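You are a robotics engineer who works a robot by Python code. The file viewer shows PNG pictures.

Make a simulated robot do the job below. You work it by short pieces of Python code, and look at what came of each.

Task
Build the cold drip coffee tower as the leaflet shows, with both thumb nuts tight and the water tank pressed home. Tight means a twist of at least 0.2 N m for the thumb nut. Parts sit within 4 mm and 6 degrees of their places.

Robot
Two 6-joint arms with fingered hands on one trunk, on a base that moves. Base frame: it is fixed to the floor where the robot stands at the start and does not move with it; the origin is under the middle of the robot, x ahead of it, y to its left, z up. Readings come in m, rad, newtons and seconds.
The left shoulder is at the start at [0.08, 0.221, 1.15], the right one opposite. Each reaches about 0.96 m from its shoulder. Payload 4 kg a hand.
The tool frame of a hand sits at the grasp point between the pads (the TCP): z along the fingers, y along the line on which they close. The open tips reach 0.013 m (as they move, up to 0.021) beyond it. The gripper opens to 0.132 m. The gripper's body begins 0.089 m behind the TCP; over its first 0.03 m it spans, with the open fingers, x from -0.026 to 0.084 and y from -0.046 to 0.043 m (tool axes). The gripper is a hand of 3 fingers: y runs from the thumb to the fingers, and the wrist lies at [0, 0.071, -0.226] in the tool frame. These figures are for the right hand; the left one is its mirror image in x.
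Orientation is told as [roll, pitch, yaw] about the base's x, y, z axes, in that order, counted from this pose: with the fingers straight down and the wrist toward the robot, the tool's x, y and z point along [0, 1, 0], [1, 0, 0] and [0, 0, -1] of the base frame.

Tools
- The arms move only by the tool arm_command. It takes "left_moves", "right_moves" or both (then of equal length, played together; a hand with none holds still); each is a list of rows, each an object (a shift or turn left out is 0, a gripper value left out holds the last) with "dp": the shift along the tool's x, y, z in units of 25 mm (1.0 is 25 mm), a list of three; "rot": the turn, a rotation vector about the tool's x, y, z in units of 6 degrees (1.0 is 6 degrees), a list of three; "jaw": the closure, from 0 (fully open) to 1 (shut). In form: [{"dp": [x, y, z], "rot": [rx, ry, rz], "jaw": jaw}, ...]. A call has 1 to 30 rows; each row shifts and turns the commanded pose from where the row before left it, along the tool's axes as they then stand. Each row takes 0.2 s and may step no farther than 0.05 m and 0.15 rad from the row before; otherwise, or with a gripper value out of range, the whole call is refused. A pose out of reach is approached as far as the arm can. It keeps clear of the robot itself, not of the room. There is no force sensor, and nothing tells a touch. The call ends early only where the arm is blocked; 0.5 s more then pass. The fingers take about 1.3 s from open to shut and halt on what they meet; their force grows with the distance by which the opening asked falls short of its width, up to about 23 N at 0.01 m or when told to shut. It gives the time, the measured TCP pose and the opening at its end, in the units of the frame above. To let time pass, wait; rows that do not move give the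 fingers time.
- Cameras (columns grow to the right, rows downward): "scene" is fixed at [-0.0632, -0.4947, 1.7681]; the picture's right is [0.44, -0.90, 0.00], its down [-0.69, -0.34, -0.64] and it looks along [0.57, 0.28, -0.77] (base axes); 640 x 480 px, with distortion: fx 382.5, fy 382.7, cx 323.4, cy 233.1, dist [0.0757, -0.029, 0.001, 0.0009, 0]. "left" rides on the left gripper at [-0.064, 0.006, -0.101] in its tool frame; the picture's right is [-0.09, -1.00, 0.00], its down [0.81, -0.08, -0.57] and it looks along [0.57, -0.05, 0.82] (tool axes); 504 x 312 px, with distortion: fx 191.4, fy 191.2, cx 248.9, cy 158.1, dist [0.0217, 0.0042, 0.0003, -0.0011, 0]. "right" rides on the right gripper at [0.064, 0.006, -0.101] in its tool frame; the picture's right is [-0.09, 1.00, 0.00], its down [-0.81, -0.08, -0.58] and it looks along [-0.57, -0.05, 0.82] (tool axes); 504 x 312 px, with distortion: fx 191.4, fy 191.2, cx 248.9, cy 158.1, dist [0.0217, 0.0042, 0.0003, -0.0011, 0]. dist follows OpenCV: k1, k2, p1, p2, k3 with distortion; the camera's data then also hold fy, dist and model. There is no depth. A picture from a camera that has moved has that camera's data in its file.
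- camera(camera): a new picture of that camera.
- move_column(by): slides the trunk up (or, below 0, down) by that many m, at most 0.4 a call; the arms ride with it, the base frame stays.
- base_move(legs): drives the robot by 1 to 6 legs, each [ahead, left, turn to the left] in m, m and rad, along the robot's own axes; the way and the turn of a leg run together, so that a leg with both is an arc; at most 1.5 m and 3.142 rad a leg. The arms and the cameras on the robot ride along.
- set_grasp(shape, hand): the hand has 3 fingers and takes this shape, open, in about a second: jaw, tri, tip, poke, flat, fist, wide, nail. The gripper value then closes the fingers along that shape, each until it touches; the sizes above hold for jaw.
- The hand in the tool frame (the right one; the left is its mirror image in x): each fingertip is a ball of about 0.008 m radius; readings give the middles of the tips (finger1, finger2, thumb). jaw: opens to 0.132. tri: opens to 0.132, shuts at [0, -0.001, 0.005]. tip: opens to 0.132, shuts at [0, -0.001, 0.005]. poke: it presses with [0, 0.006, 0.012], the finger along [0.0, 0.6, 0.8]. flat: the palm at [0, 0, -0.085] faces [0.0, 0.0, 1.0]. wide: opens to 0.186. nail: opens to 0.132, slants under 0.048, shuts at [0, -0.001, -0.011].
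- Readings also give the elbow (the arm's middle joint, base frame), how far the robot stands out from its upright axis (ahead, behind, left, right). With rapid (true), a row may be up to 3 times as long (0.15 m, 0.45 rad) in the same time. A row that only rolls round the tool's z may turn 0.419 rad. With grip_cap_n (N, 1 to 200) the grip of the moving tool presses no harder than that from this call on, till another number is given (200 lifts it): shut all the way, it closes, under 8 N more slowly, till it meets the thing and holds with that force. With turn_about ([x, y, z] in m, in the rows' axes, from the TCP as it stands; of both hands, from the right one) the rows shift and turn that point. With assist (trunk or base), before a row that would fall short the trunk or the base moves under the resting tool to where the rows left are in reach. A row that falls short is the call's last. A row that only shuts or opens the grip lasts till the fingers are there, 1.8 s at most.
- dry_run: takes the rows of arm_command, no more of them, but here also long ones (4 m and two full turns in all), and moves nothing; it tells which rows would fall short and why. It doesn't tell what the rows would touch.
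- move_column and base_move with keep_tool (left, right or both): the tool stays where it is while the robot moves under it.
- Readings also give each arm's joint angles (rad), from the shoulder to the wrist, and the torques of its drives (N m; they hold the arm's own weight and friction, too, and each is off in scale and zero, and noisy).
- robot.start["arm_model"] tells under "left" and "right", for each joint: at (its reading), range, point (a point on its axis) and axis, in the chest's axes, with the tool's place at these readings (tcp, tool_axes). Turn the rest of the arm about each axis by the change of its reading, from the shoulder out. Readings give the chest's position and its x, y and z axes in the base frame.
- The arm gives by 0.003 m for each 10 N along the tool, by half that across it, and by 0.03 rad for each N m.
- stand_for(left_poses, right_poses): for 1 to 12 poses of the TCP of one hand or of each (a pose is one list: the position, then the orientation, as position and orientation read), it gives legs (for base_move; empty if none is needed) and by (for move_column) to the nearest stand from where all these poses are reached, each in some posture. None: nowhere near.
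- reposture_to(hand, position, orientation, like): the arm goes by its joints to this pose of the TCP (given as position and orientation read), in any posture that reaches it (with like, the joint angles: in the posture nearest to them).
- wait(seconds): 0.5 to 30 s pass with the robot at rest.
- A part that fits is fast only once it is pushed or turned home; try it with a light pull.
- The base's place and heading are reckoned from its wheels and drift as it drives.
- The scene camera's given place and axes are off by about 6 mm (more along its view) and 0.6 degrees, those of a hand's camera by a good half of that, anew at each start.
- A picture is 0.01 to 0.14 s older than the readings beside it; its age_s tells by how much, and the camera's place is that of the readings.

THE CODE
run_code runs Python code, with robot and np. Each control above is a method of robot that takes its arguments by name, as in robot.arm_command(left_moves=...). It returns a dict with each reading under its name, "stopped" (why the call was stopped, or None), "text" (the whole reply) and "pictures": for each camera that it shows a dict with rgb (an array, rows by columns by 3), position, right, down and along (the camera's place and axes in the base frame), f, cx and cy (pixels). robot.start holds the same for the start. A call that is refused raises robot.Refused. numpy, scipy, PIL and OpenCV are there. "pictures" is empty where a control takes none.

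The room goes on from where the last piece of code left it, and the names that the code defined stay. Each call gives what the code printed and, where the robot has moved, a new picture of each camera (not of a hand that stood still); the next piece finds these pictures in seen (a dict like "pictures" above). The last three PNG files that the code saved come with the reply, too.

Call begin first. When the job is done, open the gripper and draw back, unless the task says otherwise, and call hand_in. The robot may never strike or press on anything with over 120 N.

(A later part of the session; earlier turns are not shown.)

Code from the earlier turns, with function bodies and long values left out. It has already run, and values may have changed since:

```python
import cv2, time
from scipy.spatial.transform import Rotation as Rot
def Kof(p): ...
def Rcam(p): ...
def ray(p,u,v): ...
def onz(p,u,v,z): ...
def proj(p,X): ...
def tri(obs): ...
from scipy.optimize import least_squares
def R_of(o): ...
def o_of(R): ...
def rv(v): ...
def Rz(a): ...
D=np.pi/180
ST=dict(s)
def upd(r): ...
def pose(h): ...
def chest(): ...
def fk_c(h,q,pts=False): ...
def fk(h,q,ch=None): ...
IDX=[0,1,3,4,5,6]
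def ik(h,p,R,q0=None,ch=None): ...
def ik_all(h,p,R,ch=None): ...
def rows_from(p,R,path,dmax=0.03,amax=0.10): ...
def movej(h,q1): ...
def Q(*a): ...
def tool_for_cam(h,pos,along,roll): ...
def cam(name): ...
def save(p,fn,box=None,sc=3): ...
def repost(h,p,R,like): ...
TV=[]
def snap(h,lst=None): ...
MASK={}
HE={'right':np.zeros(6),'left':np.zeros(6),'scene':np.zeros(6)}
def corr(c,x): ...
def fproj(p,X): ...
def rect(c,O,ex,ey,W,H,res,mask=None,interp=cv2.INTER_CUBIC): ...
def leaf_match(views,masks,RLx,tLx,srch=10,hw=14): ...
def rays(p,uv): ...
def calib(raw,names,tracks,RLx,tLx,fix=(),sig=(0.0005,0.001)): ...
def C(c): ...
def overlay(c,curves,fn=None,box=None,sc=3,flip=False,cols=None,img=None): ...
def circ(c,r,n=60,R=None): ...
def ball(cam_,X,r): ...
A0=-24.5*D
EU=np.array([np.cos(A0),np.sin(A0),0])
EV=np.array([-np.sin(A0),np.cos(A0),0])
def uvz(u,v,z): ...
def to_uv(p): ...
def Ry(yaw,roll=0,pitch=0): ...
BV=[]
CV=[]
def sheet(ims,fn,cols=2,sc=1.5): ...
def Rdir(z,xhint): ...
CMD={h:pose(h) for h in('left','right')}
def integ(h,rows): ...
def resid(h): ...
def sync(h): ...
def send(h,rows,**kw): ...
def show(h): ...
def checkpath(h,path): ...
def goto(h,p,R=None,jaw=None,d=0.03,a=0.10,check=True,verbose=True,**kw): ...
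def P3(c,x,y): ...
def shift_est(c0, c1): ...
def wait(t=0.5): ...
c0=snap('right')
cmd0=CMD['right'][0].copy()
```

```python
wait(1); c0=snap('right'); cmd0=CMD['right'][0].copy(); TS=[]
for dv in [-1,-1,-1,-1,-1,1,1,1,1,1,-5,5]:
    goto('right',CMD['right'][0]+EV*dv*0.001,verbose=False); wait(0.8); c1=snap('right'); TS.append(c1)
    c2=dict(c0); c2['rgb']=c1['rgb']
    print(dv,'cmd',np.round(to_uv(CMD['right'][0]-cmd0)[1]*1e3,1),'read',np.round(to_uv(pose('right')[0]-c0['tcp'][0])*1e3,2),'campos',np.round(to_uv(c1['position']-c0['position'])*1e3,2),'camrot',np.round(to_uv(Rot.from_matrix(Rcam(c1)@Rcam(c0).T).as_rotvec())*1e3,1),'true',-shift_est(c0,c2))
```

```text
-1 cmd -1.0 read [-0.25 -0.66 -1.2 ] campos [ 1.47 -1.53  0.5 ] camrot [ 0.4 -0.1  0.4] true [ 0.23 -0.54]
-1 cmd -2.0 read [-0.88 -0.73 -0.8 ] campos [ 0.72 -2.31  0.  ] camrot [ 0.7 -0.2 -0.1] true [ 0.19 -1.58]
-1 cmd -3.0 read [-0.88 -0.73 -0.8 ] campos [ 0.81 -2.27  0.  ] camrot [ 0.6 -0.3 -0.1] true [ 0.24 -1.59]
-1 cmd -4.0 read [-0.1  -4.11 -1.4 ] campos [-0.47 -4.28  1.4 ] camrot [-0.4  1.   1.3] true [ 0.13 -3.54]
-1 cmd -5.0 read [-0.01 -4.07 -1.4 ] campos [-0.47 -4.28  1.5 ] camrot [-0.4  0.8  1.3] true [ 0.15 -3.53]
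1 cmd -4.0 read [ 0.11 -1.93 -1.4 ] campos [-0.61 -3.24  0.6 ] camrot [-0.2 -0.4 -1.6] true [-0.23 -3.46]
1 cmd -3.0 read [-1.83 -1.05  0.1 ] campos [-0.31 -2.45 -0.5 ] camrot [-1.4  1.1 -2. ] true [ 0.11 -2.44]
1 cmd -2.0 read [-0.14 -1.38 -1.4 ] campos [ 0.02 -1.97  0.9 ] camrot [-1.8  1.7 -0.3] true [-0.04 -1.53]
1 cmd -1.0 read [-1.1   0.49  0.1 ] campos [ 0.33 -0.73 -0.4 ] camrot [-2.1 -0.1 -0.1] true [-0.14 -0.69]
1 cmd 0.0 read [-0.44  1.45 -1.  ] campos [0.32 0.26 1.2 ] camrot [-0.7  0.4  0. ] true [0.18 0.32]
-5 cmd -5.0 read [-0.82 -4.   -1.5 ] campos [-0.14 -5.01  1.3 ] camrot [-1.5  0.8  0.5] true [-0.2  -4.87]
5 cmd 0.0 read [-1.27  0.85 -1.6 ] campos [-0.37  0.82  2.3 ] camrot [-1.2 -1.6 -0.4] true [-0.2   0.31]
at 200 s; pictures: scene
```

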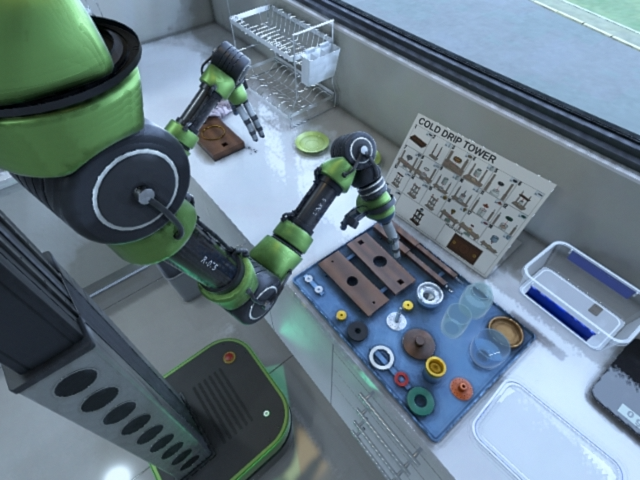

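```python
TN={}
for h in('left','right'):
    L=[c for c in TV+CV+BV+TS if c['hand']==h]
    t=np.mean([c['tcp'][1].T@(c['position']-c['tcp'][0]) for c in L],0)
    Rm=Rot.from_matrix([c['tcp'][1].T@Rcam(c) for c in L]).mean().as_matrix()
    print(h,len(L),t,np.std([c['tcp'][1].T@(c['position']-c['tcp'][0]) for c in L],0),np.std([Rot.from_matrix(Rm.T@c['tcp'][1].T@Rcam(c)).as_rotvec() for c in L],0))
    TN[h]=(t,Rm)
def Tcal(h):
    t,Rm=TN[h]; return t+Rm@HE[h][:3],Rm@rv(HE[h][3:])
def C(c):
    h=c.get('hand')
    if h not in('left','right'): return corr(c,HE['scene'])
    t,Rm=TN[h]; p1,R1=c['tcp']; R2=Rot.from_matrix(Rcam(c)).as_matrix()@Rm.T
    R=Rot.from_matrix([R1,R2]).mean().as_matrix(); p=(p1+c['position']-R@t)/2
    tc,Rc=Tcal(h); d=dict(c); d['position']=p+R@tc; d['right'],d['down'],d['along']=(R@Rc).T; d['tcp']=(p,R); return d
def CT(c):
    tc,Rc=Tcal(c['hand']); d=dict(c); d['position']=tc; d['right'],d['down'],d['along']=Rc.T; return d
def column(z):
    r=upd(robot.move_column(by=float(z-ST['chest position'][2]))); wait(0.5); sync('left'); sync('right'); print(r['stopped'],ST['chest position'],ST['trunk travel left (down, up)'])
def shape(h,sh):
    r=upd(robot.set_grasp(shape=sh,hand=h)); print(sh,ST[h+'_finger_gap'],ST[h+'_fingertips'])
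column(1.58)
shape('left','wide')
for u,v,z in((0.602,0.745,0.98),(0.602,0.745,0.872),(0.602,0.6,0.89),(0.602,0.45,0.89),(0.602,0.3,0.89),(0.602,0.2,0.872),(0.602,0.2,0.95)):
    print(ik('left',uvz(u,v,z),Ry(0),Q(0.5,0.5,1,-0.5,-1.8,-0.7)))
```

```text
left 12 [-0.0636  0.0056 -0.1012] [0.0011 0.0007 0.001 ] [0.0011 0.0011 0.001 ]
right 24 [ 0.064   0.0062 -0.1006] [0.001  0.0008 0.0011] [0.0013 0.0013 0.0008]
None [0.1201, 0.0563, 1.579] [-0.833, 0.007]
wide 0.1861 [[-0.0115, 0.1009, -0.0114], [0.0118, 0.1016, -0.0122], [0.0001, -0.1022, -0.0132]]
(array([ 0.6968,  0.9502,  0.    ,  0.2116, -0.4265, -1.6582, -0.622 ]), np.float64(0.03194560807518385))
(array([ 0.7006,  0.8216,  0.    ,  0.2115, -0.4247, -1.4556, -0.5539]), np.float64(0.08054421744164758))
(array([ 0.5032,  0.7913,  0.    ,  0.2116, -0.3141, -1.5998, -0.4128]), np.float64(0.01811193537536963))
(array([ 0.2492,  0.521 ,  0.    ,  0.6846, -0.1663, -1.8849, -0.2431]), np.float64(1.2570586564743601e-08))
(array([-0.0401,  0.4478,  0.    ,  0.807 ,  0.0291, -1.9529,  0.0426]), np.float64(1.1966147532713538e-11))
(array([-0.2321,  0.572 ,  0.    ,  0.5342,  0.1533, -1.7888,  0.2135]), np.float64(1.0385145288117282e-12))
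(array([-0.2357,  0.5069,  0.    ,  0.8265,  0.1698, -2.0071,  0.2617]), np.float64(0.02837242076244842))
at 202 s; pictures: scene, right, left
```

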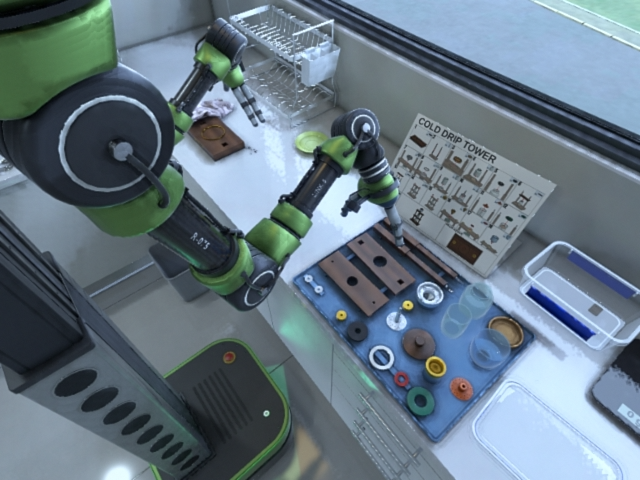

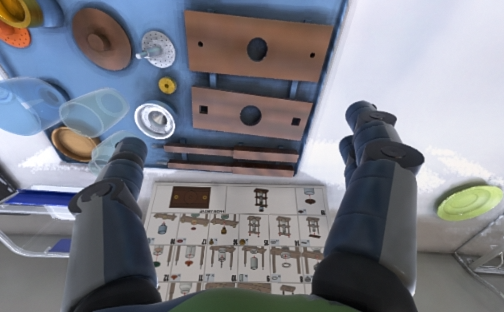

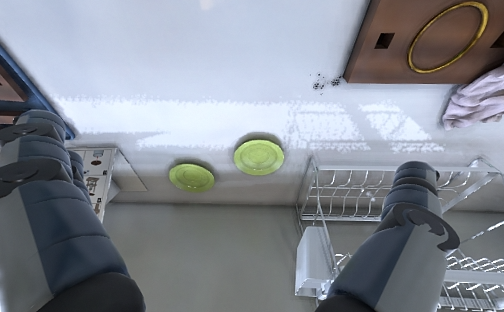

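```python
def movej(h,q1):
    q0=np.array(ST[h+'_joint angles']); q1=np.array(q1,float)
    n=int(np.ceil(np.abs(q1-q0).max()/0.1))
    path=[fk(h,q0+(q1-q0)*i/n)[:2] for i in range(1,n+1)]
    r=send(h,rows_from(*CMD[h],path,0.045,0.145)); show(h); return r
def repost(h,p,R,like):
    q,e=ik(h,p,R,like); assert e<1e-3,(q,e)
    r=upd(robot.reposture_to(hand=h,position=list(map(float,p)),orientation=o_of(R).tolist(),like=q.tolist())); CMD[h]=(np.array(p),R); print(r['stopped']); show(h)
goto('right',uvz(0.55,-0.20,1.15),Ry(110,0,-10))
column(1.50)
for u,v,z in((0.602,0.745,0.98),(0.602,0.745,0.872),(0.602,0.6,0.89),(0.602,0.45,0.89)):
    print(ik('left',uvz(u,v,z),Ry(180),Q(0.5,0.5,1,0.5,-1.2,2.2)))
q,e=ik('left',uvz(0.56,0.55,1.08),Ry(170),Q(0.5,0.5,1,0.5,-1.2,2.2)); print(q,e)
q0=np.array(ST['left_joint angles'])
for t in np.linspace(0,1,7):
    a,B,P=fk('left',q0+(q-q0)*t); print(to_uv(a),to_uv(a+B@[0,0.11,0]),to_uv(a+B@[0,-0.11,0]))
```

```text
r uvz [ 0.5489 -0.2014  1.1477] rpy [ -0.1 -10.  110.6] gap 0.1318 q [ 0.13  0.11  2.1  -0.48 -1.9  -2.3 ] res [-1.1 -1.4 -2.3] [-0.01 -0.06  0.61]
None [0.1186, 0.0562, 1.5011] [-0.753, 0.087]
(array([ 0.8561,  0.518 ,  0.    ,  1.1949,  0.5347, -1.2568,  2.2389]), np.float64(2.0275239839105506e-14))
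(array([ 0.8561,  0.5784,  0.    ,  0.7749,  0.6355, -0.9556,  2.0174]), np.float64(3.312300419017764e-11))
(array([ 0.649 ,  0.2235,  0.    ,  1.3739,  0.4614, -1.0568,  2.3768]), np.float64(1.0426426981013858e-11))
(array([ 0.3382,  0.0252,  0.    ,  1.621 ,  0.2566, -0.9922,  2.7373]), np.float64(4.185065626897103e-12))
[ 0.6357  0.1846  0.      1.9989  0.4852 -1.6487  2.5063] 1.1959631661678311e-11
[0.5983 0.4516 1.0531] [0.5885 0.342  1.0533] [0.6081 0.5612 1.053 ]
[0.6655 0.4637 1.0802] [0.7072 0.3704 1.121 ] [0.6239 0.557  1.0395]
[0.6961 0.5163 1.1199] [0.7545 0.4788 1.2052] [0.6377 0.5538 1.0345]
[0.6786 0.5822 1.1369] [0.709  0.6136 1.2379] [0.6483 0.5508 1.036 ]
[0.6299 0.6208 1.1195] [0.6037 0.6954 1.1961] [0.6561 0.5463 1.043 ]
[0.5817 0.6071 1.0882] [0.501  0.6749 1.1195] [0.6625 0.5392 1.057 ]
[0.56 0.55 1.08] [0.4517 0.5691 1.08  ] [0.6684 0.5309 1.08  ]
at 206 s; pictures: scene, right, left
```

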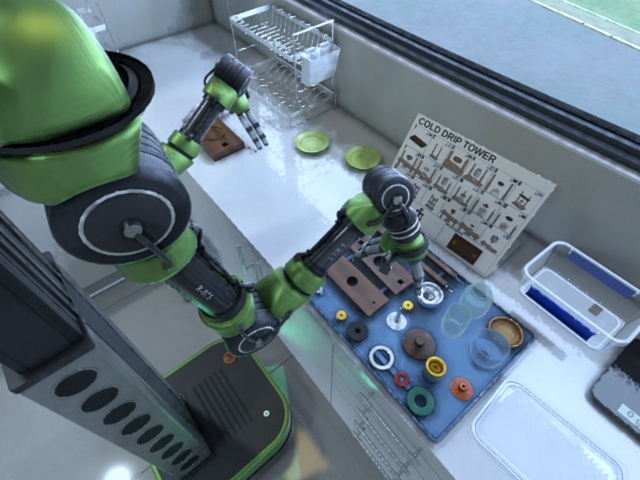

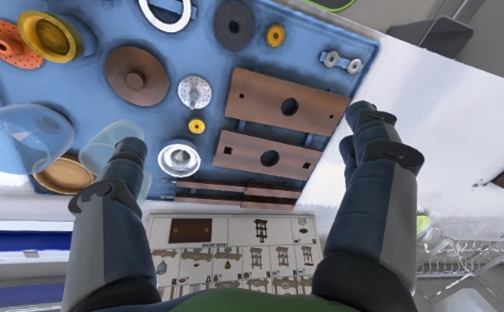

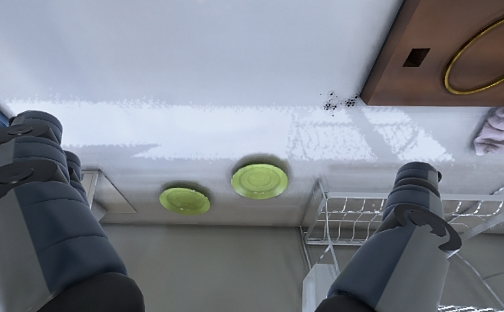

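```python
movej('left',q)
goto('left',uvz(0.601,0.735,0.97),Ry(180)); wait(); c=snap('left',BV); save(c,'a.png')
```

```text
l uvz [0.5619 0.5524 1.0793] rpy [  0.    0.  169.8] gap 0.1861 q [ 0.64  0.18  2.    0.49 -1.65  2.5 ] res [ 1.9  2.3 -0.7] [ 0.  -0.  -0.2]
l uvz [0.5994 0.7351 0.9701] rpy [  0.1   0.2 179.7] gap 0.1861 q [ 0.85  0.48  1.23  0.54 -1.25  2.23] res [-1.6  0.1  0.1] [-0.06 -0.23 -0.29]
at 219 s; pictures: scene, left, a.png
```

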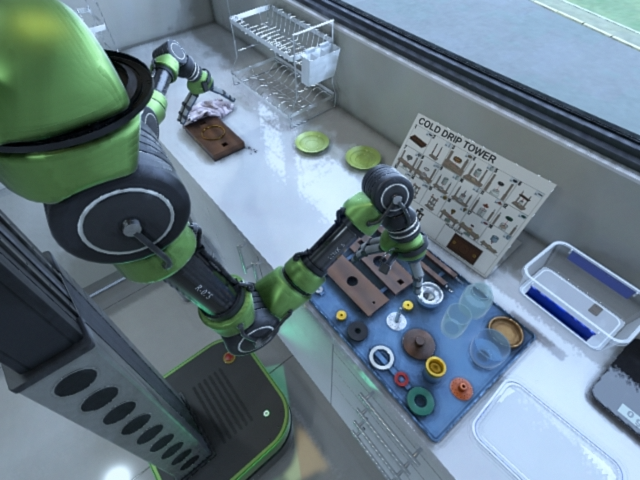

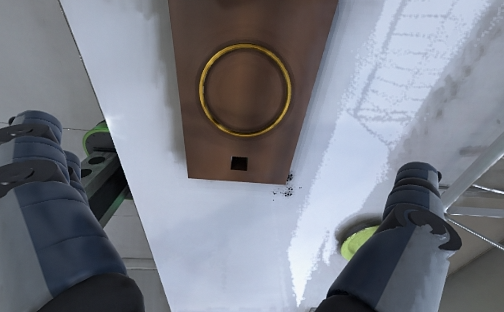

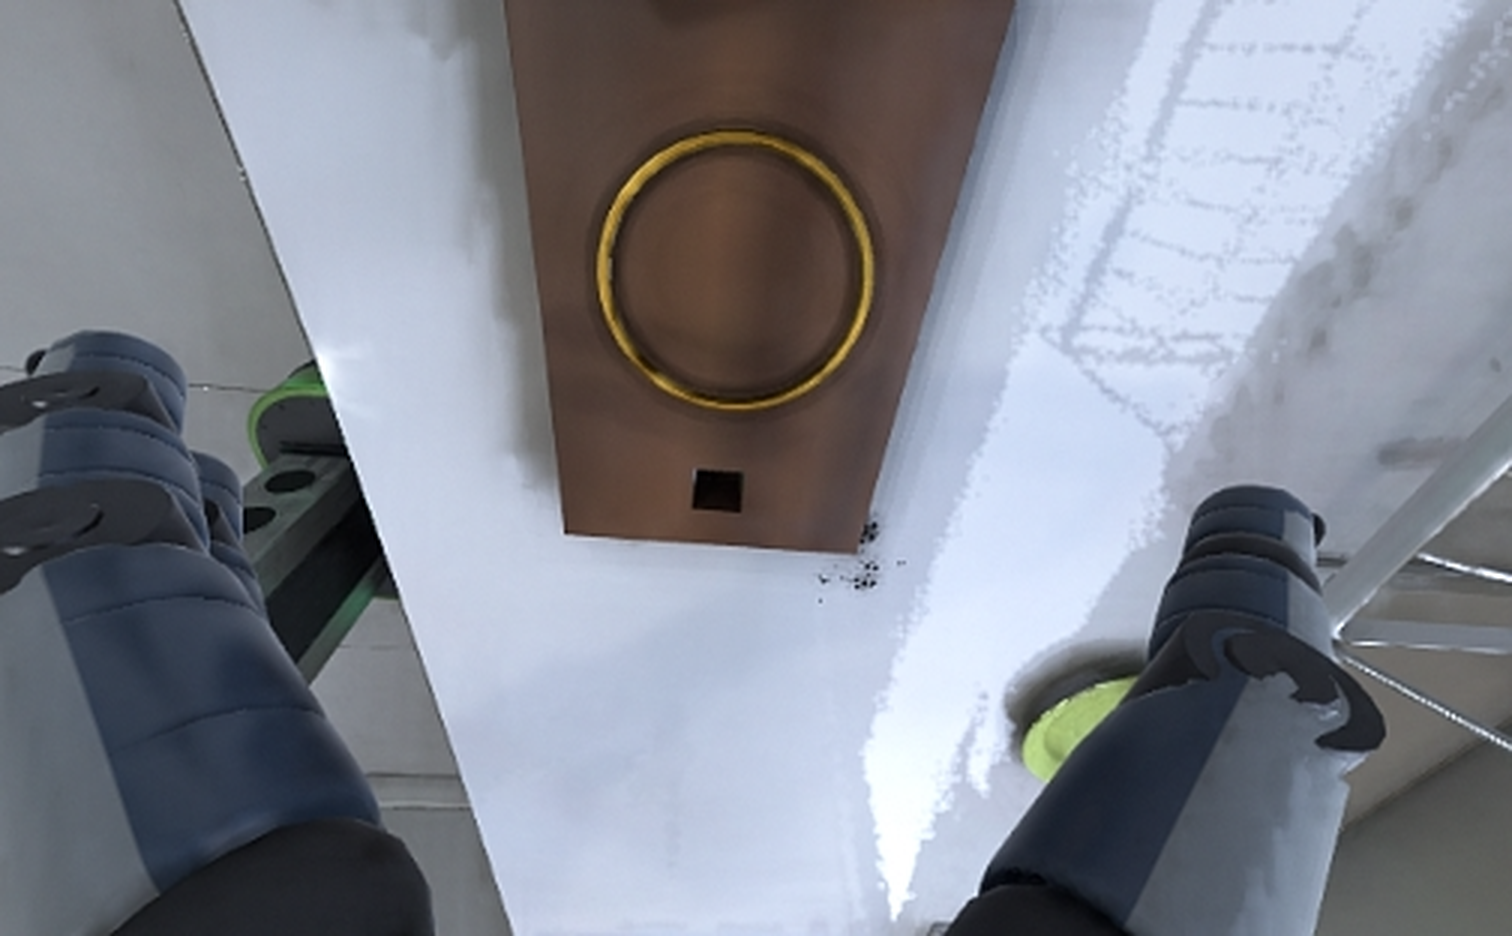

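```python
from scipy.ndimage import map_coordinates, gaussian_filter1d
def seg(a,b,n=12,m=0.1):
    t=np.linspace(m,1-m,n)[:,None]; a=np.array(a,float);b=np.array(b,float); P=a+(b-a)*t
    return P,np.tile((b-a)/np.linalg.norm(b-a),(n,1))
def arc(c,r,n=48,R=None,a0=0,a1=360):
    t=np.linspace(a0*D,a1*D,n,endpoint=(a1-a0<360)); P=np.c_[r*np.cos(t),r*np.sin(t),0*t]; T=np.c_[-np.sin(t),np.cos(t),0*t]
    if R is not None: P=P@R.T;T=T@R.T
    return P+c,T
def rectc(c,R,a,b,n=10,m=0.15):
    k=[np.array(c)+R@[sx*a/2,sy*b/2,0] for sx,sy in((1,1),(-1,1),(-1,-1),(1,-1))]
    return [seg(k[i],k[(i+1)%4],n,m) for i in range(4)]
def find_edges(c,P,T,srch,mask=None,thr=6,feat=None):
    uv,z=fproj(c,P); uv2,_=fproj(c,P+T*1e-4); t=uv2-uv; t/=np.linalg.norm(t,axis=1)[:,None]+1e-12; nrm=np.c_[-t[:,1],t[:,0]]
    ss=np.arange(-srch-1.5,srch+1.51,0.125); img=c['rgb'].astype(np.float32) if feat is None else feat(c['rgb'].astype(np.float32))
    if img.ndim==2: img=img[...,None]
    prof=0
    for o in(-1,0,1):
        S=uv[:,None]+nrm[:,None]*ss[None,:,None]+o*t[:,None]
        prof=prof+np.stack([map_coordinates(img[...,k],[S[...,1],S[...,0]],order=1,mode='nearest') for k in range(img.shape[2])],-1)/3
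    g=np.linalg.norm(gaussian_filter1d(prof,4,axis=1,order=1),axis=2)*8
    pk=np.zeros_like(g,bool); pk[:,1:-1]=(g[:,1:-1]>=g[:,:-2])&(g[:,1:-1]>g[:,2:]); pk&=np.abs(ss)<=srch
    sc=g*pk*np.exp(-0.5*(ss/srch)**2); j=sc.argmax(1); st=g[np.arange(len(j)),j]*(sc.max(1)>0)
    H,W=img.shape[:2]; ok=(st>thr)&(z>0.02)&(uv[:,0]>3)&(uv[:,0]<W-4)&(uv[:,1]>3)&(uv[:,1]<H-4)
    if mask is not None: ok&=mask[np.clip(uv[:,1].round().astype(int),0,H-1),np.clip(uv[:,0].round().astype(int),0,W-1)]>0
    return uv+nrm*ss[j][:,None],nrm,ok
def efit(views,model,x0,free,srch=(5,3,1.5),masks=None,thr=6,feat=None,nuis=0.0005,prior=None,pr=True):
    x=dict(x0); masks=masks or [c.get('mask') for c in views]; n=len(views); off=np.zeros((n,3)); useo=n>1 and nuis>0
    def pts(xx,c):
        L=model(xx,c); return np.vstack([l[0] for l in L]),np.vstack([l[1] for l in L])
    for s_ in srch:
        E=[]
        for i,c in enumerate(views):
            P,T=pts(x,c); E.append(find_edges(c,P+off[i],T,s_,masks[i],thr,feat))
        def f(y):
            xx=dict(x); xx.update(zip(free,y[:len(free)])); o=y[len(free):].reshape(n,3) if useo else off; r=[]
            for i,c in enumerate(views):
                e,nr,ok=E[i]; d=((fproj(c,pts(xx,c)[0]+o[i])[0]-e)*nr).sum(1)[ok]/0.4; r.append(d/(1+d*d)**0.4)
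            if useo: r.append(o.ravel()/nuis)
            if prior: r.append([(xx[k]-x0[k])/v for k,v in prior.items()])
            return np.concatenate(r)
        y0=np.r_[[x[k] for k in free],off.ravel() if useo else []]
        r=least_squares(f,y0,x_scale=0.001,max_nfev=30); x.update(zip(free,map(float,r.x[:len(free)])))
        if useo: off=r.x[len(free):].reshape(n,3)
    if pr:
        ds=[((fproj(c,pts(x,c)[0]+off[i])[0]-E[i][0])*E[i][1]).sum(1)[E[i][2]] for i,c in enumerate(views)]
        print({k:round(x[k],4) for k in free},'n',[len(d) for d in ds],'mad',[round(float(np.median(np.abs(d))),2) if len(d) else None for d in ds])
    x['_off']=off
    return x
def fitshow(views,model,x,fn='a.png',pad=14,size=500,cols=3):
    ims=[]
    for i,c in enumerate(views):
        P=np.vstack([l[0] for l in model(x,c)])+(x['_off'][i] if '_off' in x and len(x['_off'])==len(views) else 0); uv,_=fproj(c,P); H,W=c['rgb'].shape[:2]
        uv=np.clip(uv,0,[W,H]); lo=uv.min(0)-pad;hi=uv.max(0)+pad; w=int(max(hi-lo)); m=(lo+hi)/2; b=np.round(m-w/2).astype(int)
        ims.append(overlay(c,[P],None,(b[0],b[1],b[0]+w,b[1]+w),size/w))
    sheet(ims,fn,min(cols,len(ims)),1)
def m_board(x,c):
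    R=Rz(A0+x['th']); o=uvz(x['u'],x['v'],x['z'])
    L=rectc(o,R,x['W'],x['L'],14,0.1); L=[L[1],L[2],L[3]]
    for sgn in(-1,1): L+=rectc(o+R@[0,sgn*x['s']/2,0],R,x['h'],x['h'],5,0.2)
    return L
V=[C(c) for c in BV]
for c in V[:3]: c['mask']=MASK['left']
BD=efit(V,m_board,dict(u=0.602,v=0.745,z=0.878,th=0,W=0.13,L=0.23,s=0.17,h=0.021),['u','v','z','th','W','L','h','s'])
fitshow(V,m_board,BD,size=700,cols=2)
```

```text
{'u': 0.601, 'v': 0.744, 'z': 0.8796, 'th': -0.0098, 'W': 0.1294, 'L': 0.2292, 'h': 0.0205, 's': 0.1697} n [64, 77, 71, 57] mad [0.12, 0.12, 0.11, 0.12]
at 219 s; pictures: a.png
```

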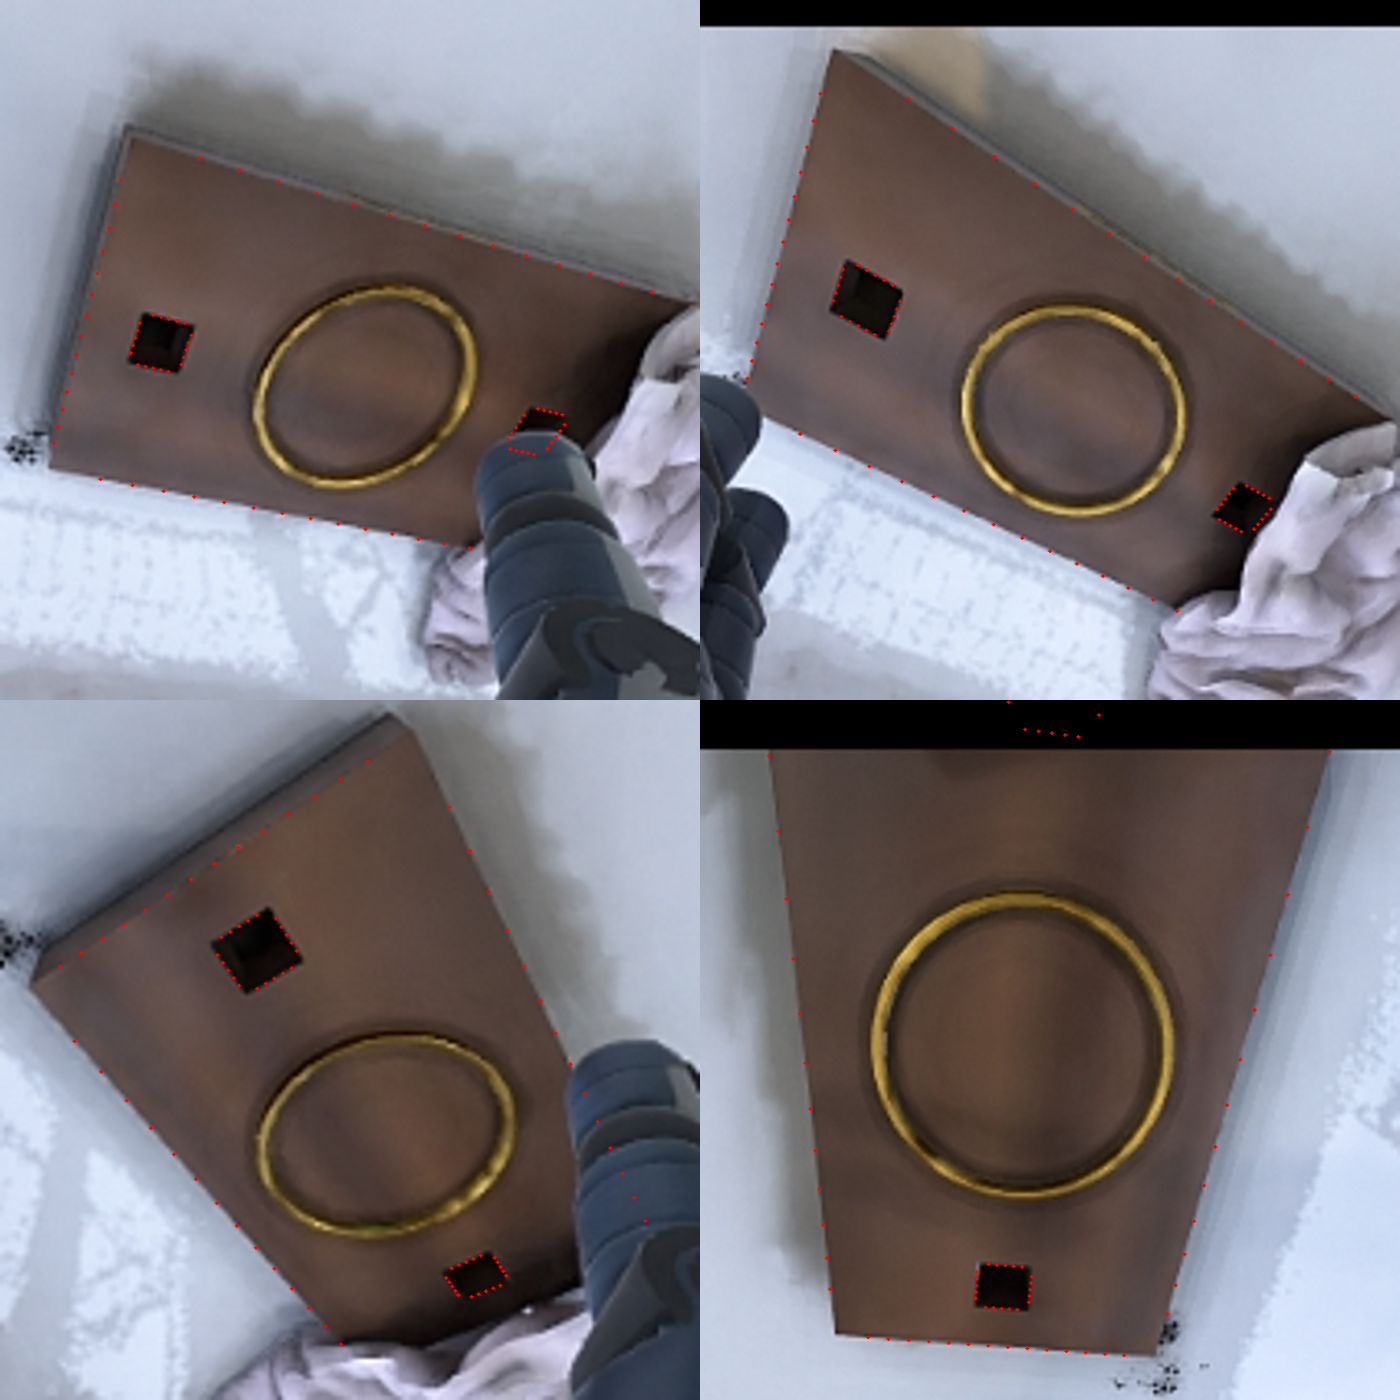

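```python
def jaw(h,j,n=1,**kw):
    r=send(h,[{'jaw':float(j)}]+[{}]*(n-1),**kw); print('gap',ST[h+'_finger_gap'],np.array(ST[h+'_fingertips']).round(4).tolist()); return r
Rb=Ry(180+BD['th']/D)
goto('left',uvz(0.601,0.744,0.92),Rb); jaw('left',0.14,2)
goto('left',uvz(0.601,0.744,0.869),Rb,d=0.012); wait()
c=snap('left'); save(c,'a.png',None,2)
jaw('left',1.0,3,grip_cap_n=200); show('left')
```

```text
l uvz [0.6039 0.7444 0.9199] rpy [  0.1   0.1 179.2] gap 0.1861 q [ 0.86  0.52  1.02  0.58 -1.12  2.12] res [ 2.9  0.4 -0.1] [-0.12 -0.11 -0.24]
gap 0.1621 [[-0.0115, 0.0878, -0.004], [0.0125, 0.0881, -0.0037], [-0.0005, -0.0891, -0.0059]]
l uvz [0.6029 0.7446 0.8674] rpy [  0.1   0.1 179.2] gap 0.1606 q [ 0.86  0.57  0.78  0.65 -0.96  2.  ] res [ 1.9  0.6 -1.6] [-0.12 -0.11 -0.24]
gap 0.128 [[-0.0116, 0.0718, 0.0049], [0.0121, 0.0732, 0.0048], [0.0005, -0.0731, 0.0042]]
l uvz [0.603  0.7439 0.8689] rpy [  0.1   0.6 179.2] gap 0.128 q [ 0.86  0.57  0.79  0.66 -0.96  1.99] res [ 2.  -0.1 -0.1] [-0.06 -0.63 -0.24]
at 226 s; pictures: scene, left, a.png
```

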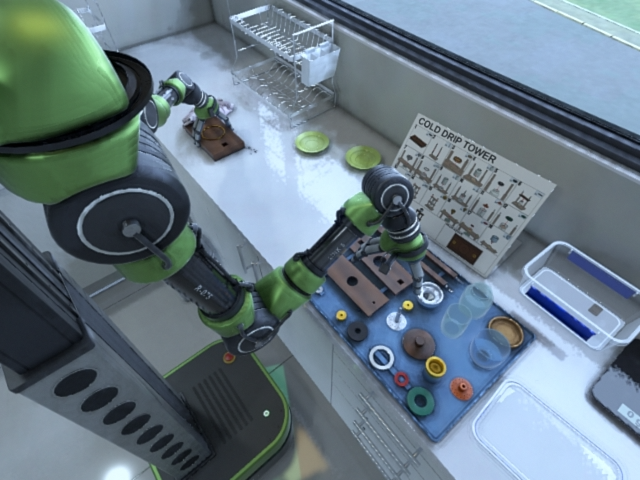

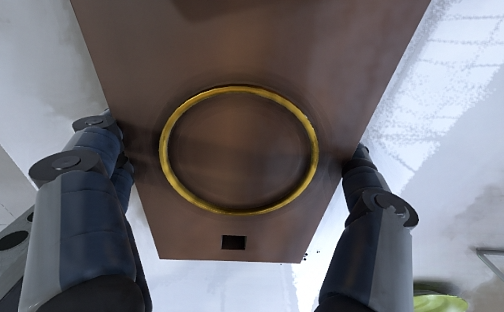

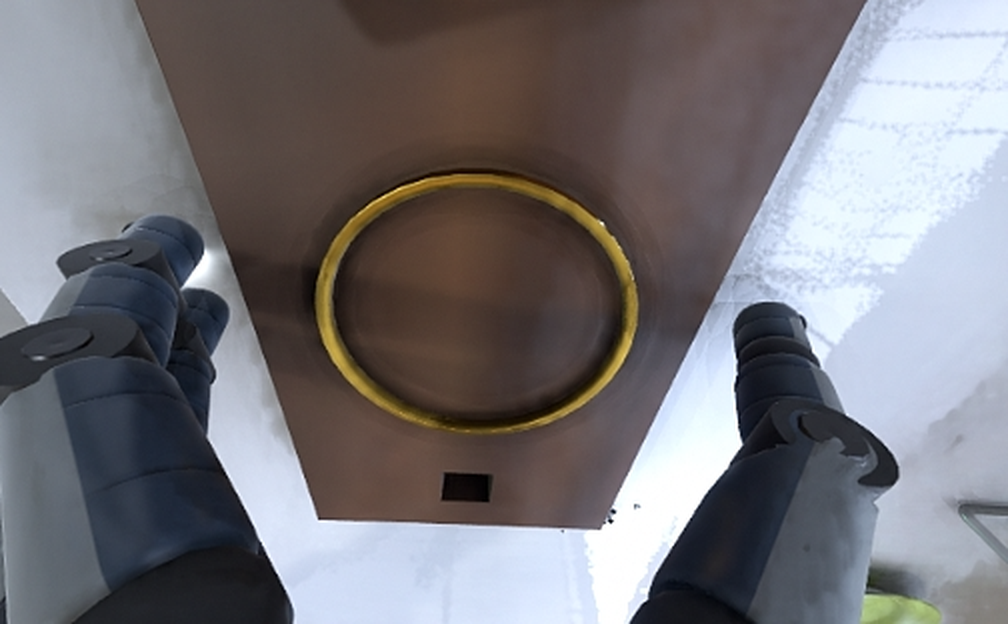

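```python
def rel(h,du=0,dv=0,dz=0,**kw): return goto(h,CMD[h][0]+uvz(du,dv,dz),**kw)
sc0=cam('scene'); print(ST['left_joint torques'])
rel('left',0,-0.015,0.001,d=0.004); wait(); print(ST['left_joint torques'])
c=snap('left'); save(c,'a.png',None,2); sc1=cam('scene')
sheet([sc0['rgb'][80:180,160:280],sc1['rgb'][80:180,160:280]],'b.png',2,6)
```

```text
[-0.42, 16.39, -0.03, 7.11, 0.3, 0.22, 0.1]
l uvz [0.603  0.7332 0.8687] rpy [  0.1   0.6 179.3] gap 0.1275 q [ 0.85  0.52  0.87  0.64 -0.98  2.04] res [ 2.   4.2 -1.3] [-0.06 -0.63 -0.13]
[-3.75, 14.97, -0.07, 6.51, 1.31, -1.11, 0.65]
at 228 s; pictures: scene, left, a.png, b.png
```

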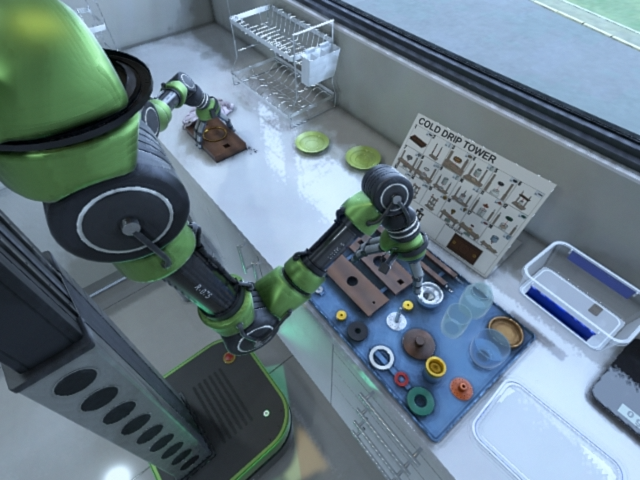

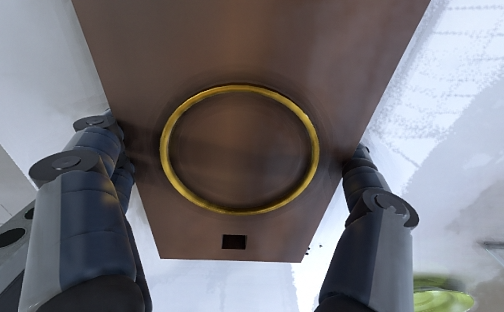

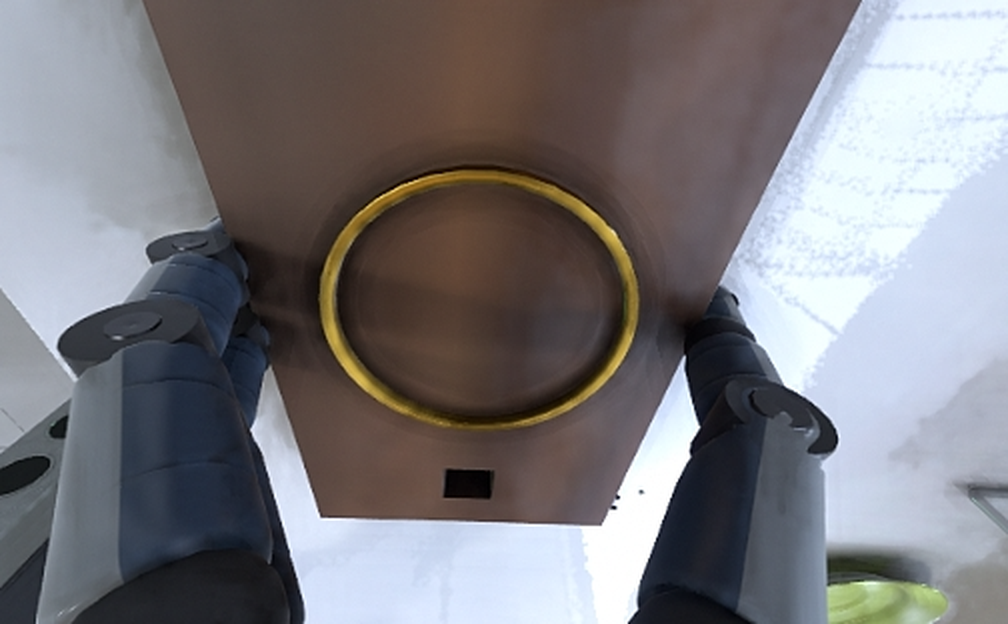

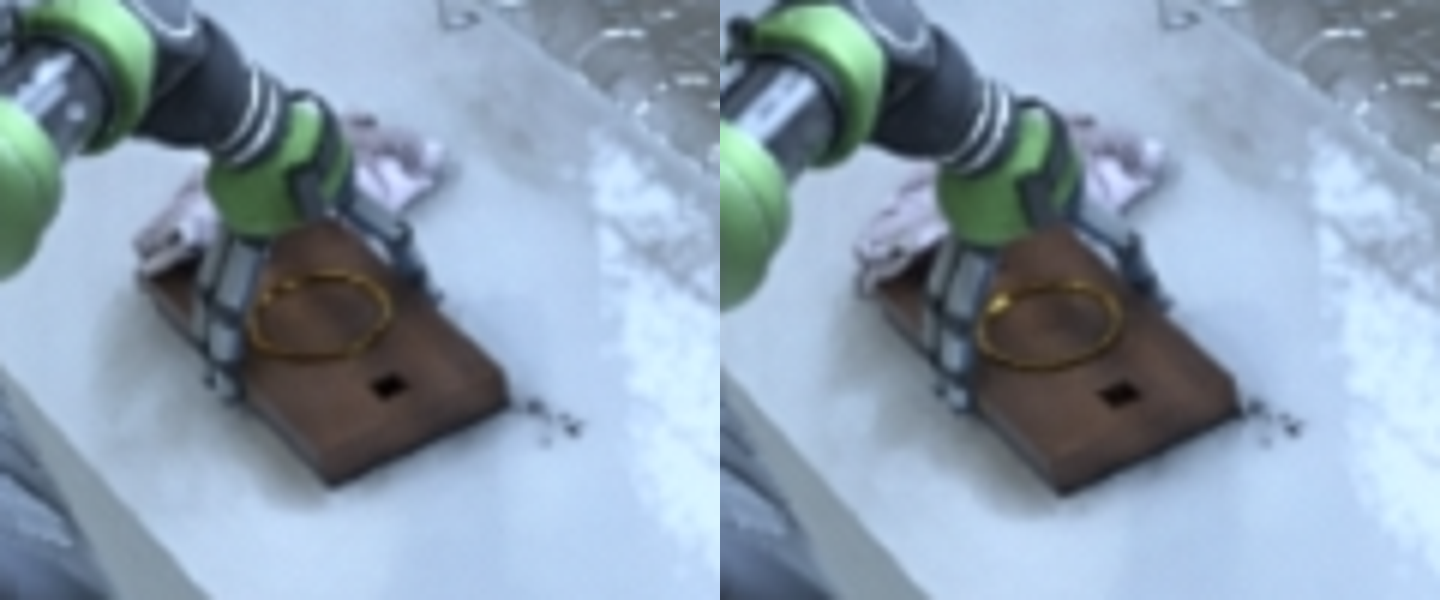

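```python
rel('left',0,-0.035,0.002,d=0.006)
rel('left',0,-0.01,0.02,d=0.005); wait(); print(ST['left_joint torques'])
c=snap('left'); save(c,'a.png',None,2); sc1=cam('scene')
sheet([sc0['rgb'][80:180,160:280],sc1['rgb'][80:180,160:280]],'b.png',2,6)
```

```text
l uvz [0.6032 0.6973 0.8695] rpy [  0.2   0.7 179.4] gap 0.1275 q [ 0.8   0.42  1.03  0.6  -1.    2.12] res [ 2.2  3.3 -2.5] [-0.18 -0.74 -0.01]
l uvz [0.603  0.6854 0.8972] rpy [ -0.3   1.  179.4] gap 0.1232 q [ 0.78  0.38  1.17  0.56 -1.07  2.19] res [2.  1.4 5.2] [ 0.33 -1.03 -0.06]
[-0.86, 13.44, -0.09, 6.06, 0.19, 0.48, 0.0]
at 232 s; pictures: scene, left, a.png, b.png
```

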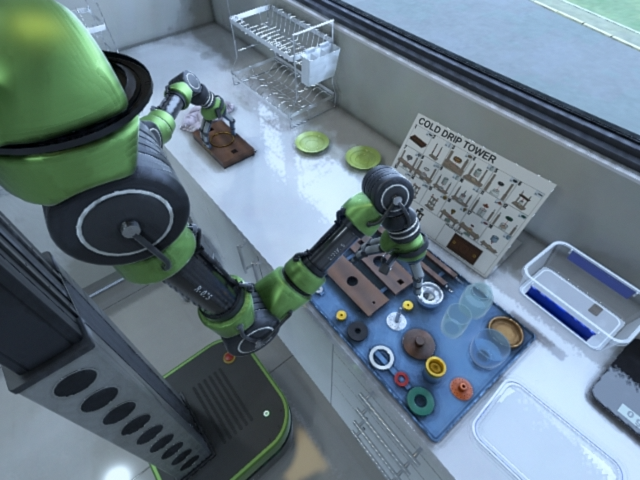

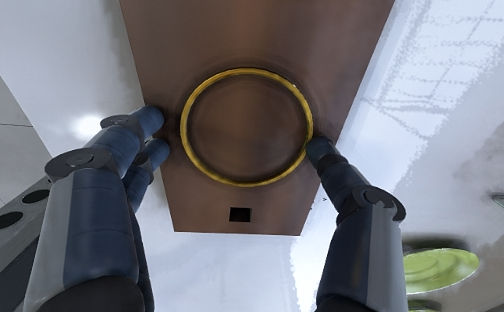

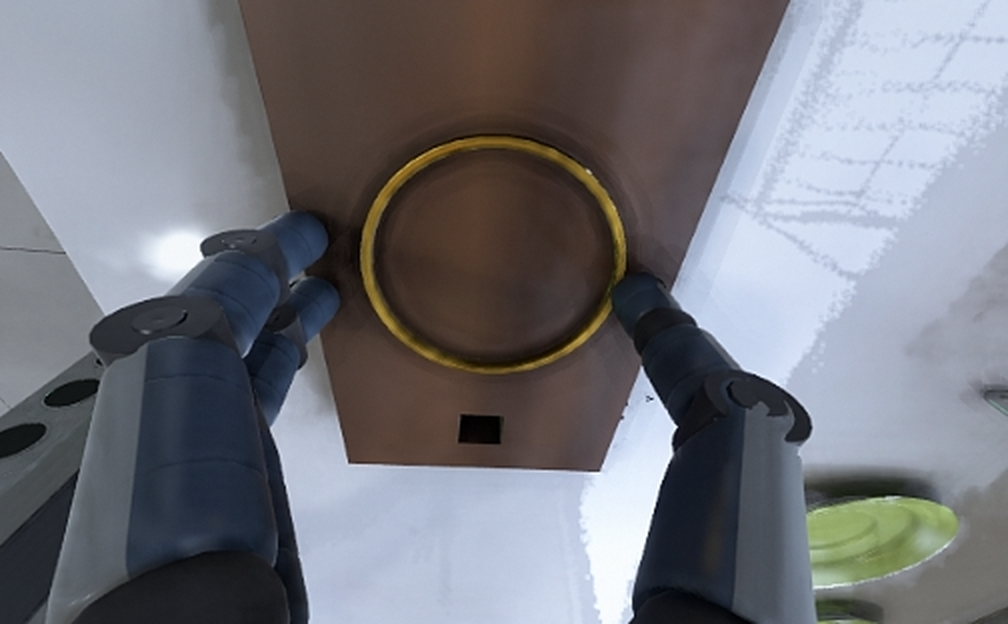

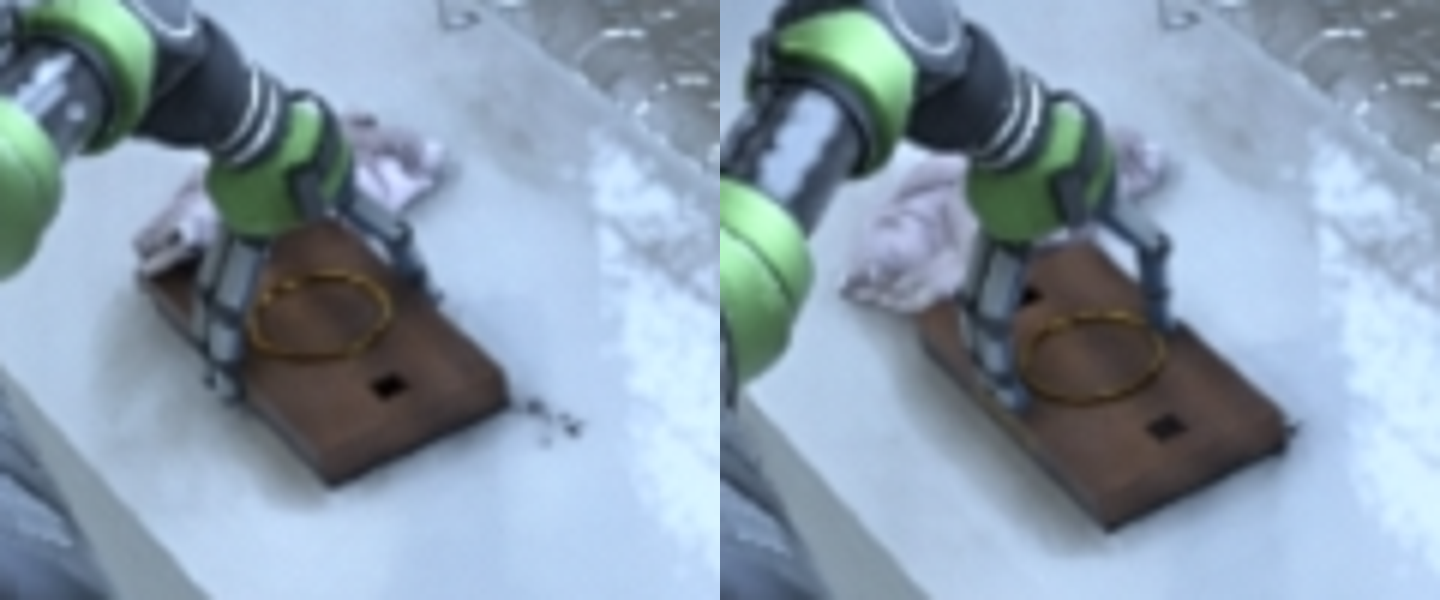

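```python
print(ST['left_fingertips'])
rel('left',0,0,0.02); jaw('left',0.14,3)
goto('left',uvz(0.601,0.68,0.97),Ry(180)); wait(); c=C(snap('left'))
BD.update(W=0.13,L=0.23,s=0.17,z=0.880,v=0.690,h=0.021)
BD=efit([c],m_board,BD,['u','v','th'],srch=(10,5,2)); fitshow([c],m_board,BD,size=800)
```

```text
[[-0.0122, 0.0592, 0.0078], [0.0125, 0.0572, 0.0078], [-0.0001, -0.0499, 0.0081]]
l uvz [0.6033 0.6847 0.9121] rpy [ -0.1   0.2 179.4] gap 0.056 q [ 0.78  0.38  1.22  0.54 -1.12  2.23] res [2.3 0.7 0.1] [ 0.11 -0.23 -0.01]
gap 0.1599 [[-0.012, 0.0864, -0.0031], [0.0122, 0.0884, -0.0031], [-0.0001, -0.0889, -0.0045]]
l uvz [0.6022 0.6795 0.9696] rpy [  0.1   0.1 179.9] gap 0.1598 q [ 0.78  0.37  1.4   0.49 -1.27  2.34] res [ 1.2 -0.5 -0.4] [-0.06 -0.11 -0.11]
{'u': 0.6063, 'v': 0.687, 'th': 0.0079} n [57] mad [0.21]
at 236 s; pictures: scene, left, a.png
```

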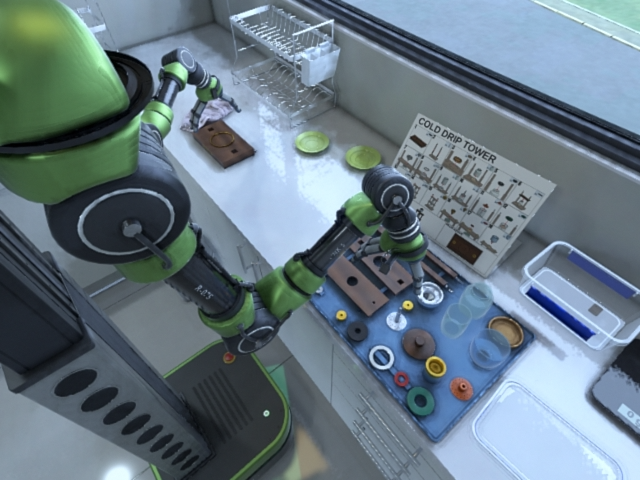

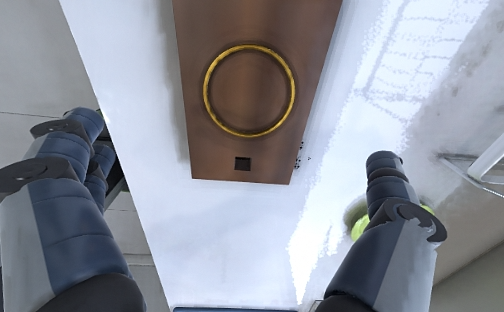

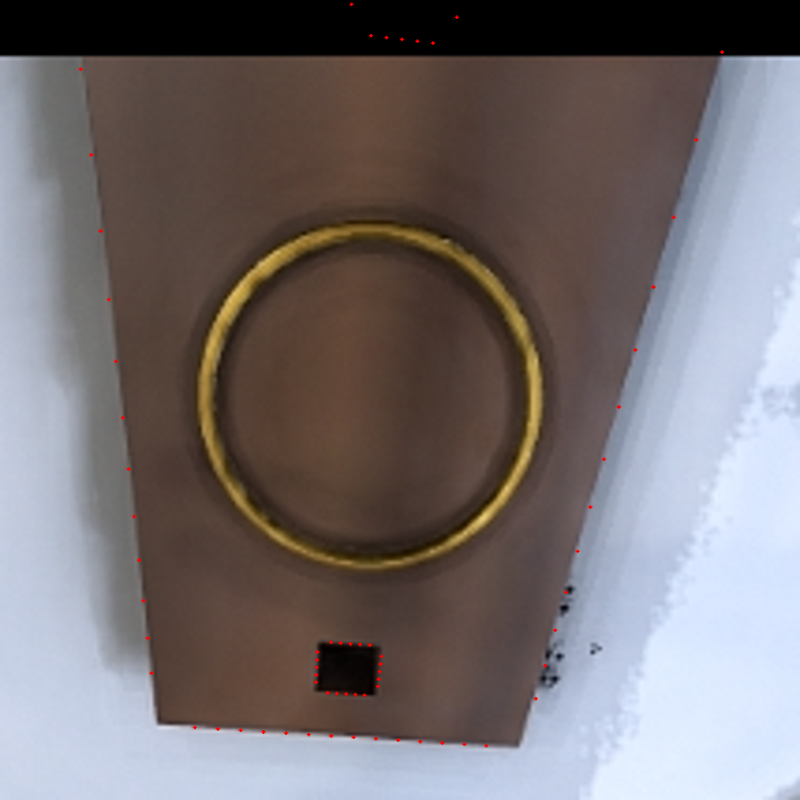

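```python
goto('left',uvz(0.605,0.685,0.92),Ry(180.3)); goto('left',uvz(0.605,0.685,0.867),d=0.012); jaw('left',1.0,3)
for i in range(3):
    rel('left',0,-0.08,0,d=0.008); print(ST['left_joint torques'])
wait(); c=snap('left'); save(c,'a.png',None,2)
```

```text
l uvz [0.6081 0.6858 0.9189] rpy [   0.1    0.2 -179.8] gap 0.1598 q [ 0.78  0.39  1.23  0.52 -1.13  2.26] res [ 3.1  0.8 -1.1] [-0.06 -0.17 -0.07]
l uvz [0.6066 0.6868 0.8668] rpy [  -0.1    0.2 -179.7] gap 0.1598 q [ 0.78  0.41  1.03  0.57 -0.98  2.16] res [ 1.6  1.8 -0.2] [ 0.06 -0.17 -0.01]
gap 0.136 [[-0.012, 0.076, 0.0028], [0.0123, 0.0772, 0.0034], [0.0006, -0.0764, 0.0037]]
l uvz [0.6083 0.6058 0.8687] rpy [  -0.2    0.5 -179.5] gap 0.1334 q [ 0.66  0.24  1.29  0.49 -0.99  2.34] res [3.3 0.8 1.7] [ 0.18 -0.46  0.22]
[-1.37, 8.5, -0.04, 5.66, 0.36, -0.57, 0.35]
l uvz [0.6069 0.5249 0.8672] rpy [  -0.2   -0.1 -179.7] gap 0.0833 q [ 0.5   0.11  1.45  0.38 -0.96  2.52] res [ 1.9 -0.1  0.2] [0.17 0.06 0.04]
[0.32, 10.19, 0.0, 8.35, 0.17, 0.47, 0.06]
l uvz [0.6053 0.4451 0.8667] rpy [  -0.2   -0.1 -179.7] gap 0.0034 q [ 0.32  0.03  1.56  0.25 -0.92  2.74] res [ 0.3  0.1 -0.3] [0.17 0.06 0.04]
[0.21, 9.11, -0.07, 8.0, 0.14, 0.56, 0.03]
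at 250 s; pictures: scene, left, a.png
```

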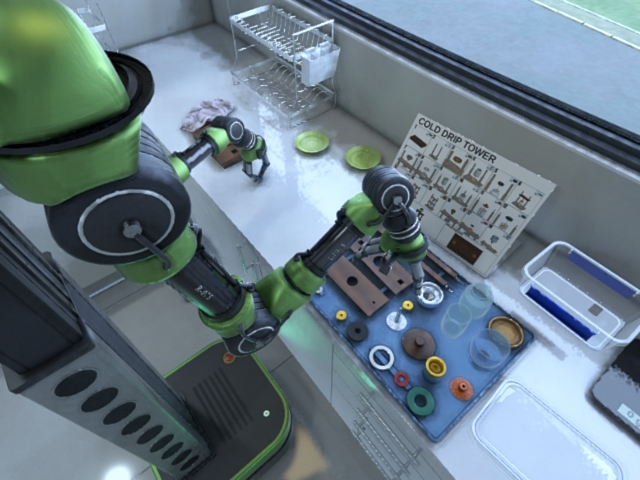

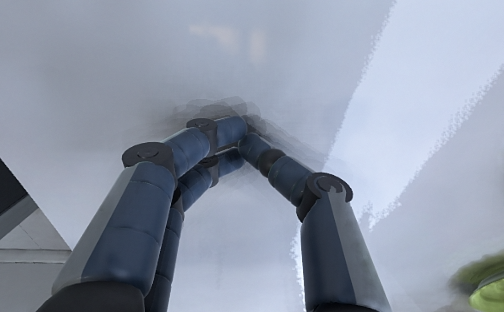

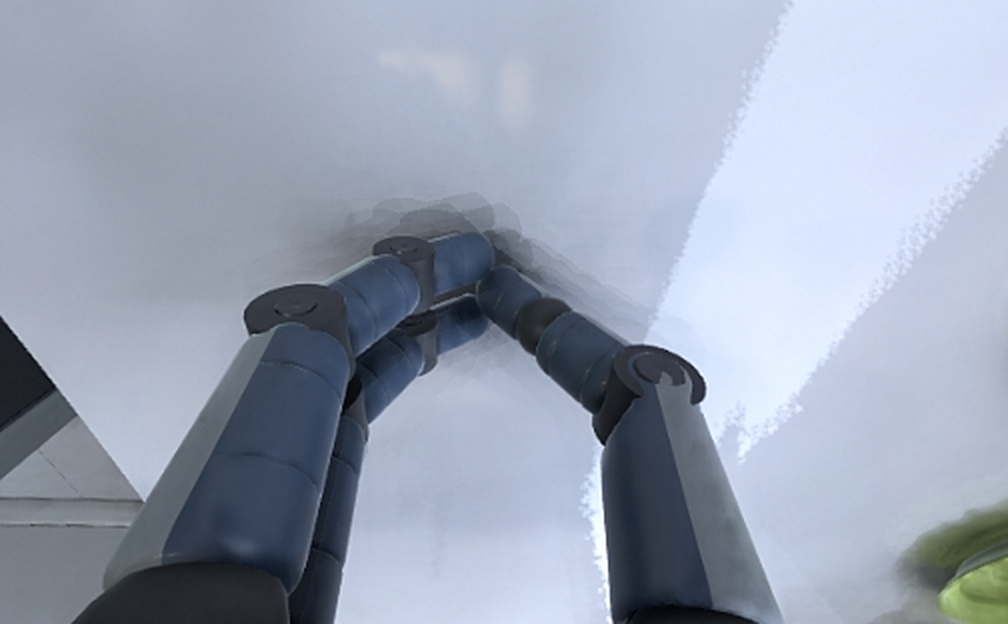

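```python
rel('left',0,0,0.10); jaw('left',0.14,3)
goto('left',uvz(0.601,0.68,0.99),Ry(180)); wait(); c=C(snap('left'))
BD=efit([c],m_board,BD,['u','v','th'],srch=(16,10,5,2)); fitshow([c],m_board,BD,size=800)
```

```text
l uvz [0.6068 0.447  0.9659] rpy [  -0.2   -0.1 -179.7] gap 0.0 q [ 0.32  0.04  1.83  0.22 -1.2   2.82] res [ 1.8  2.  -1.1] [0.17 0.06 0.04]
gap 0.1585 [[-0.0126, 0.0872, -0.0026], [0.0116, 0.0882, -0.0046], [0.0005, -0.0889, -0.0044]]
l uvz [0.6012 0.6819 0.989 ] rpy [  0.1   0.1 179.9] gap 0.1585 q [ 0.78  0.38  1.45  0.49 -1.32  2.37] res [ 0.2  1.9 -1. ] [-0.06 -0.06 -0.11]
{'u': 0.6062, 'v': 0.6882, 'th': 0.0028} n [58] mad [0.16]
at 257 s; pictures: scene, left, a.png
```

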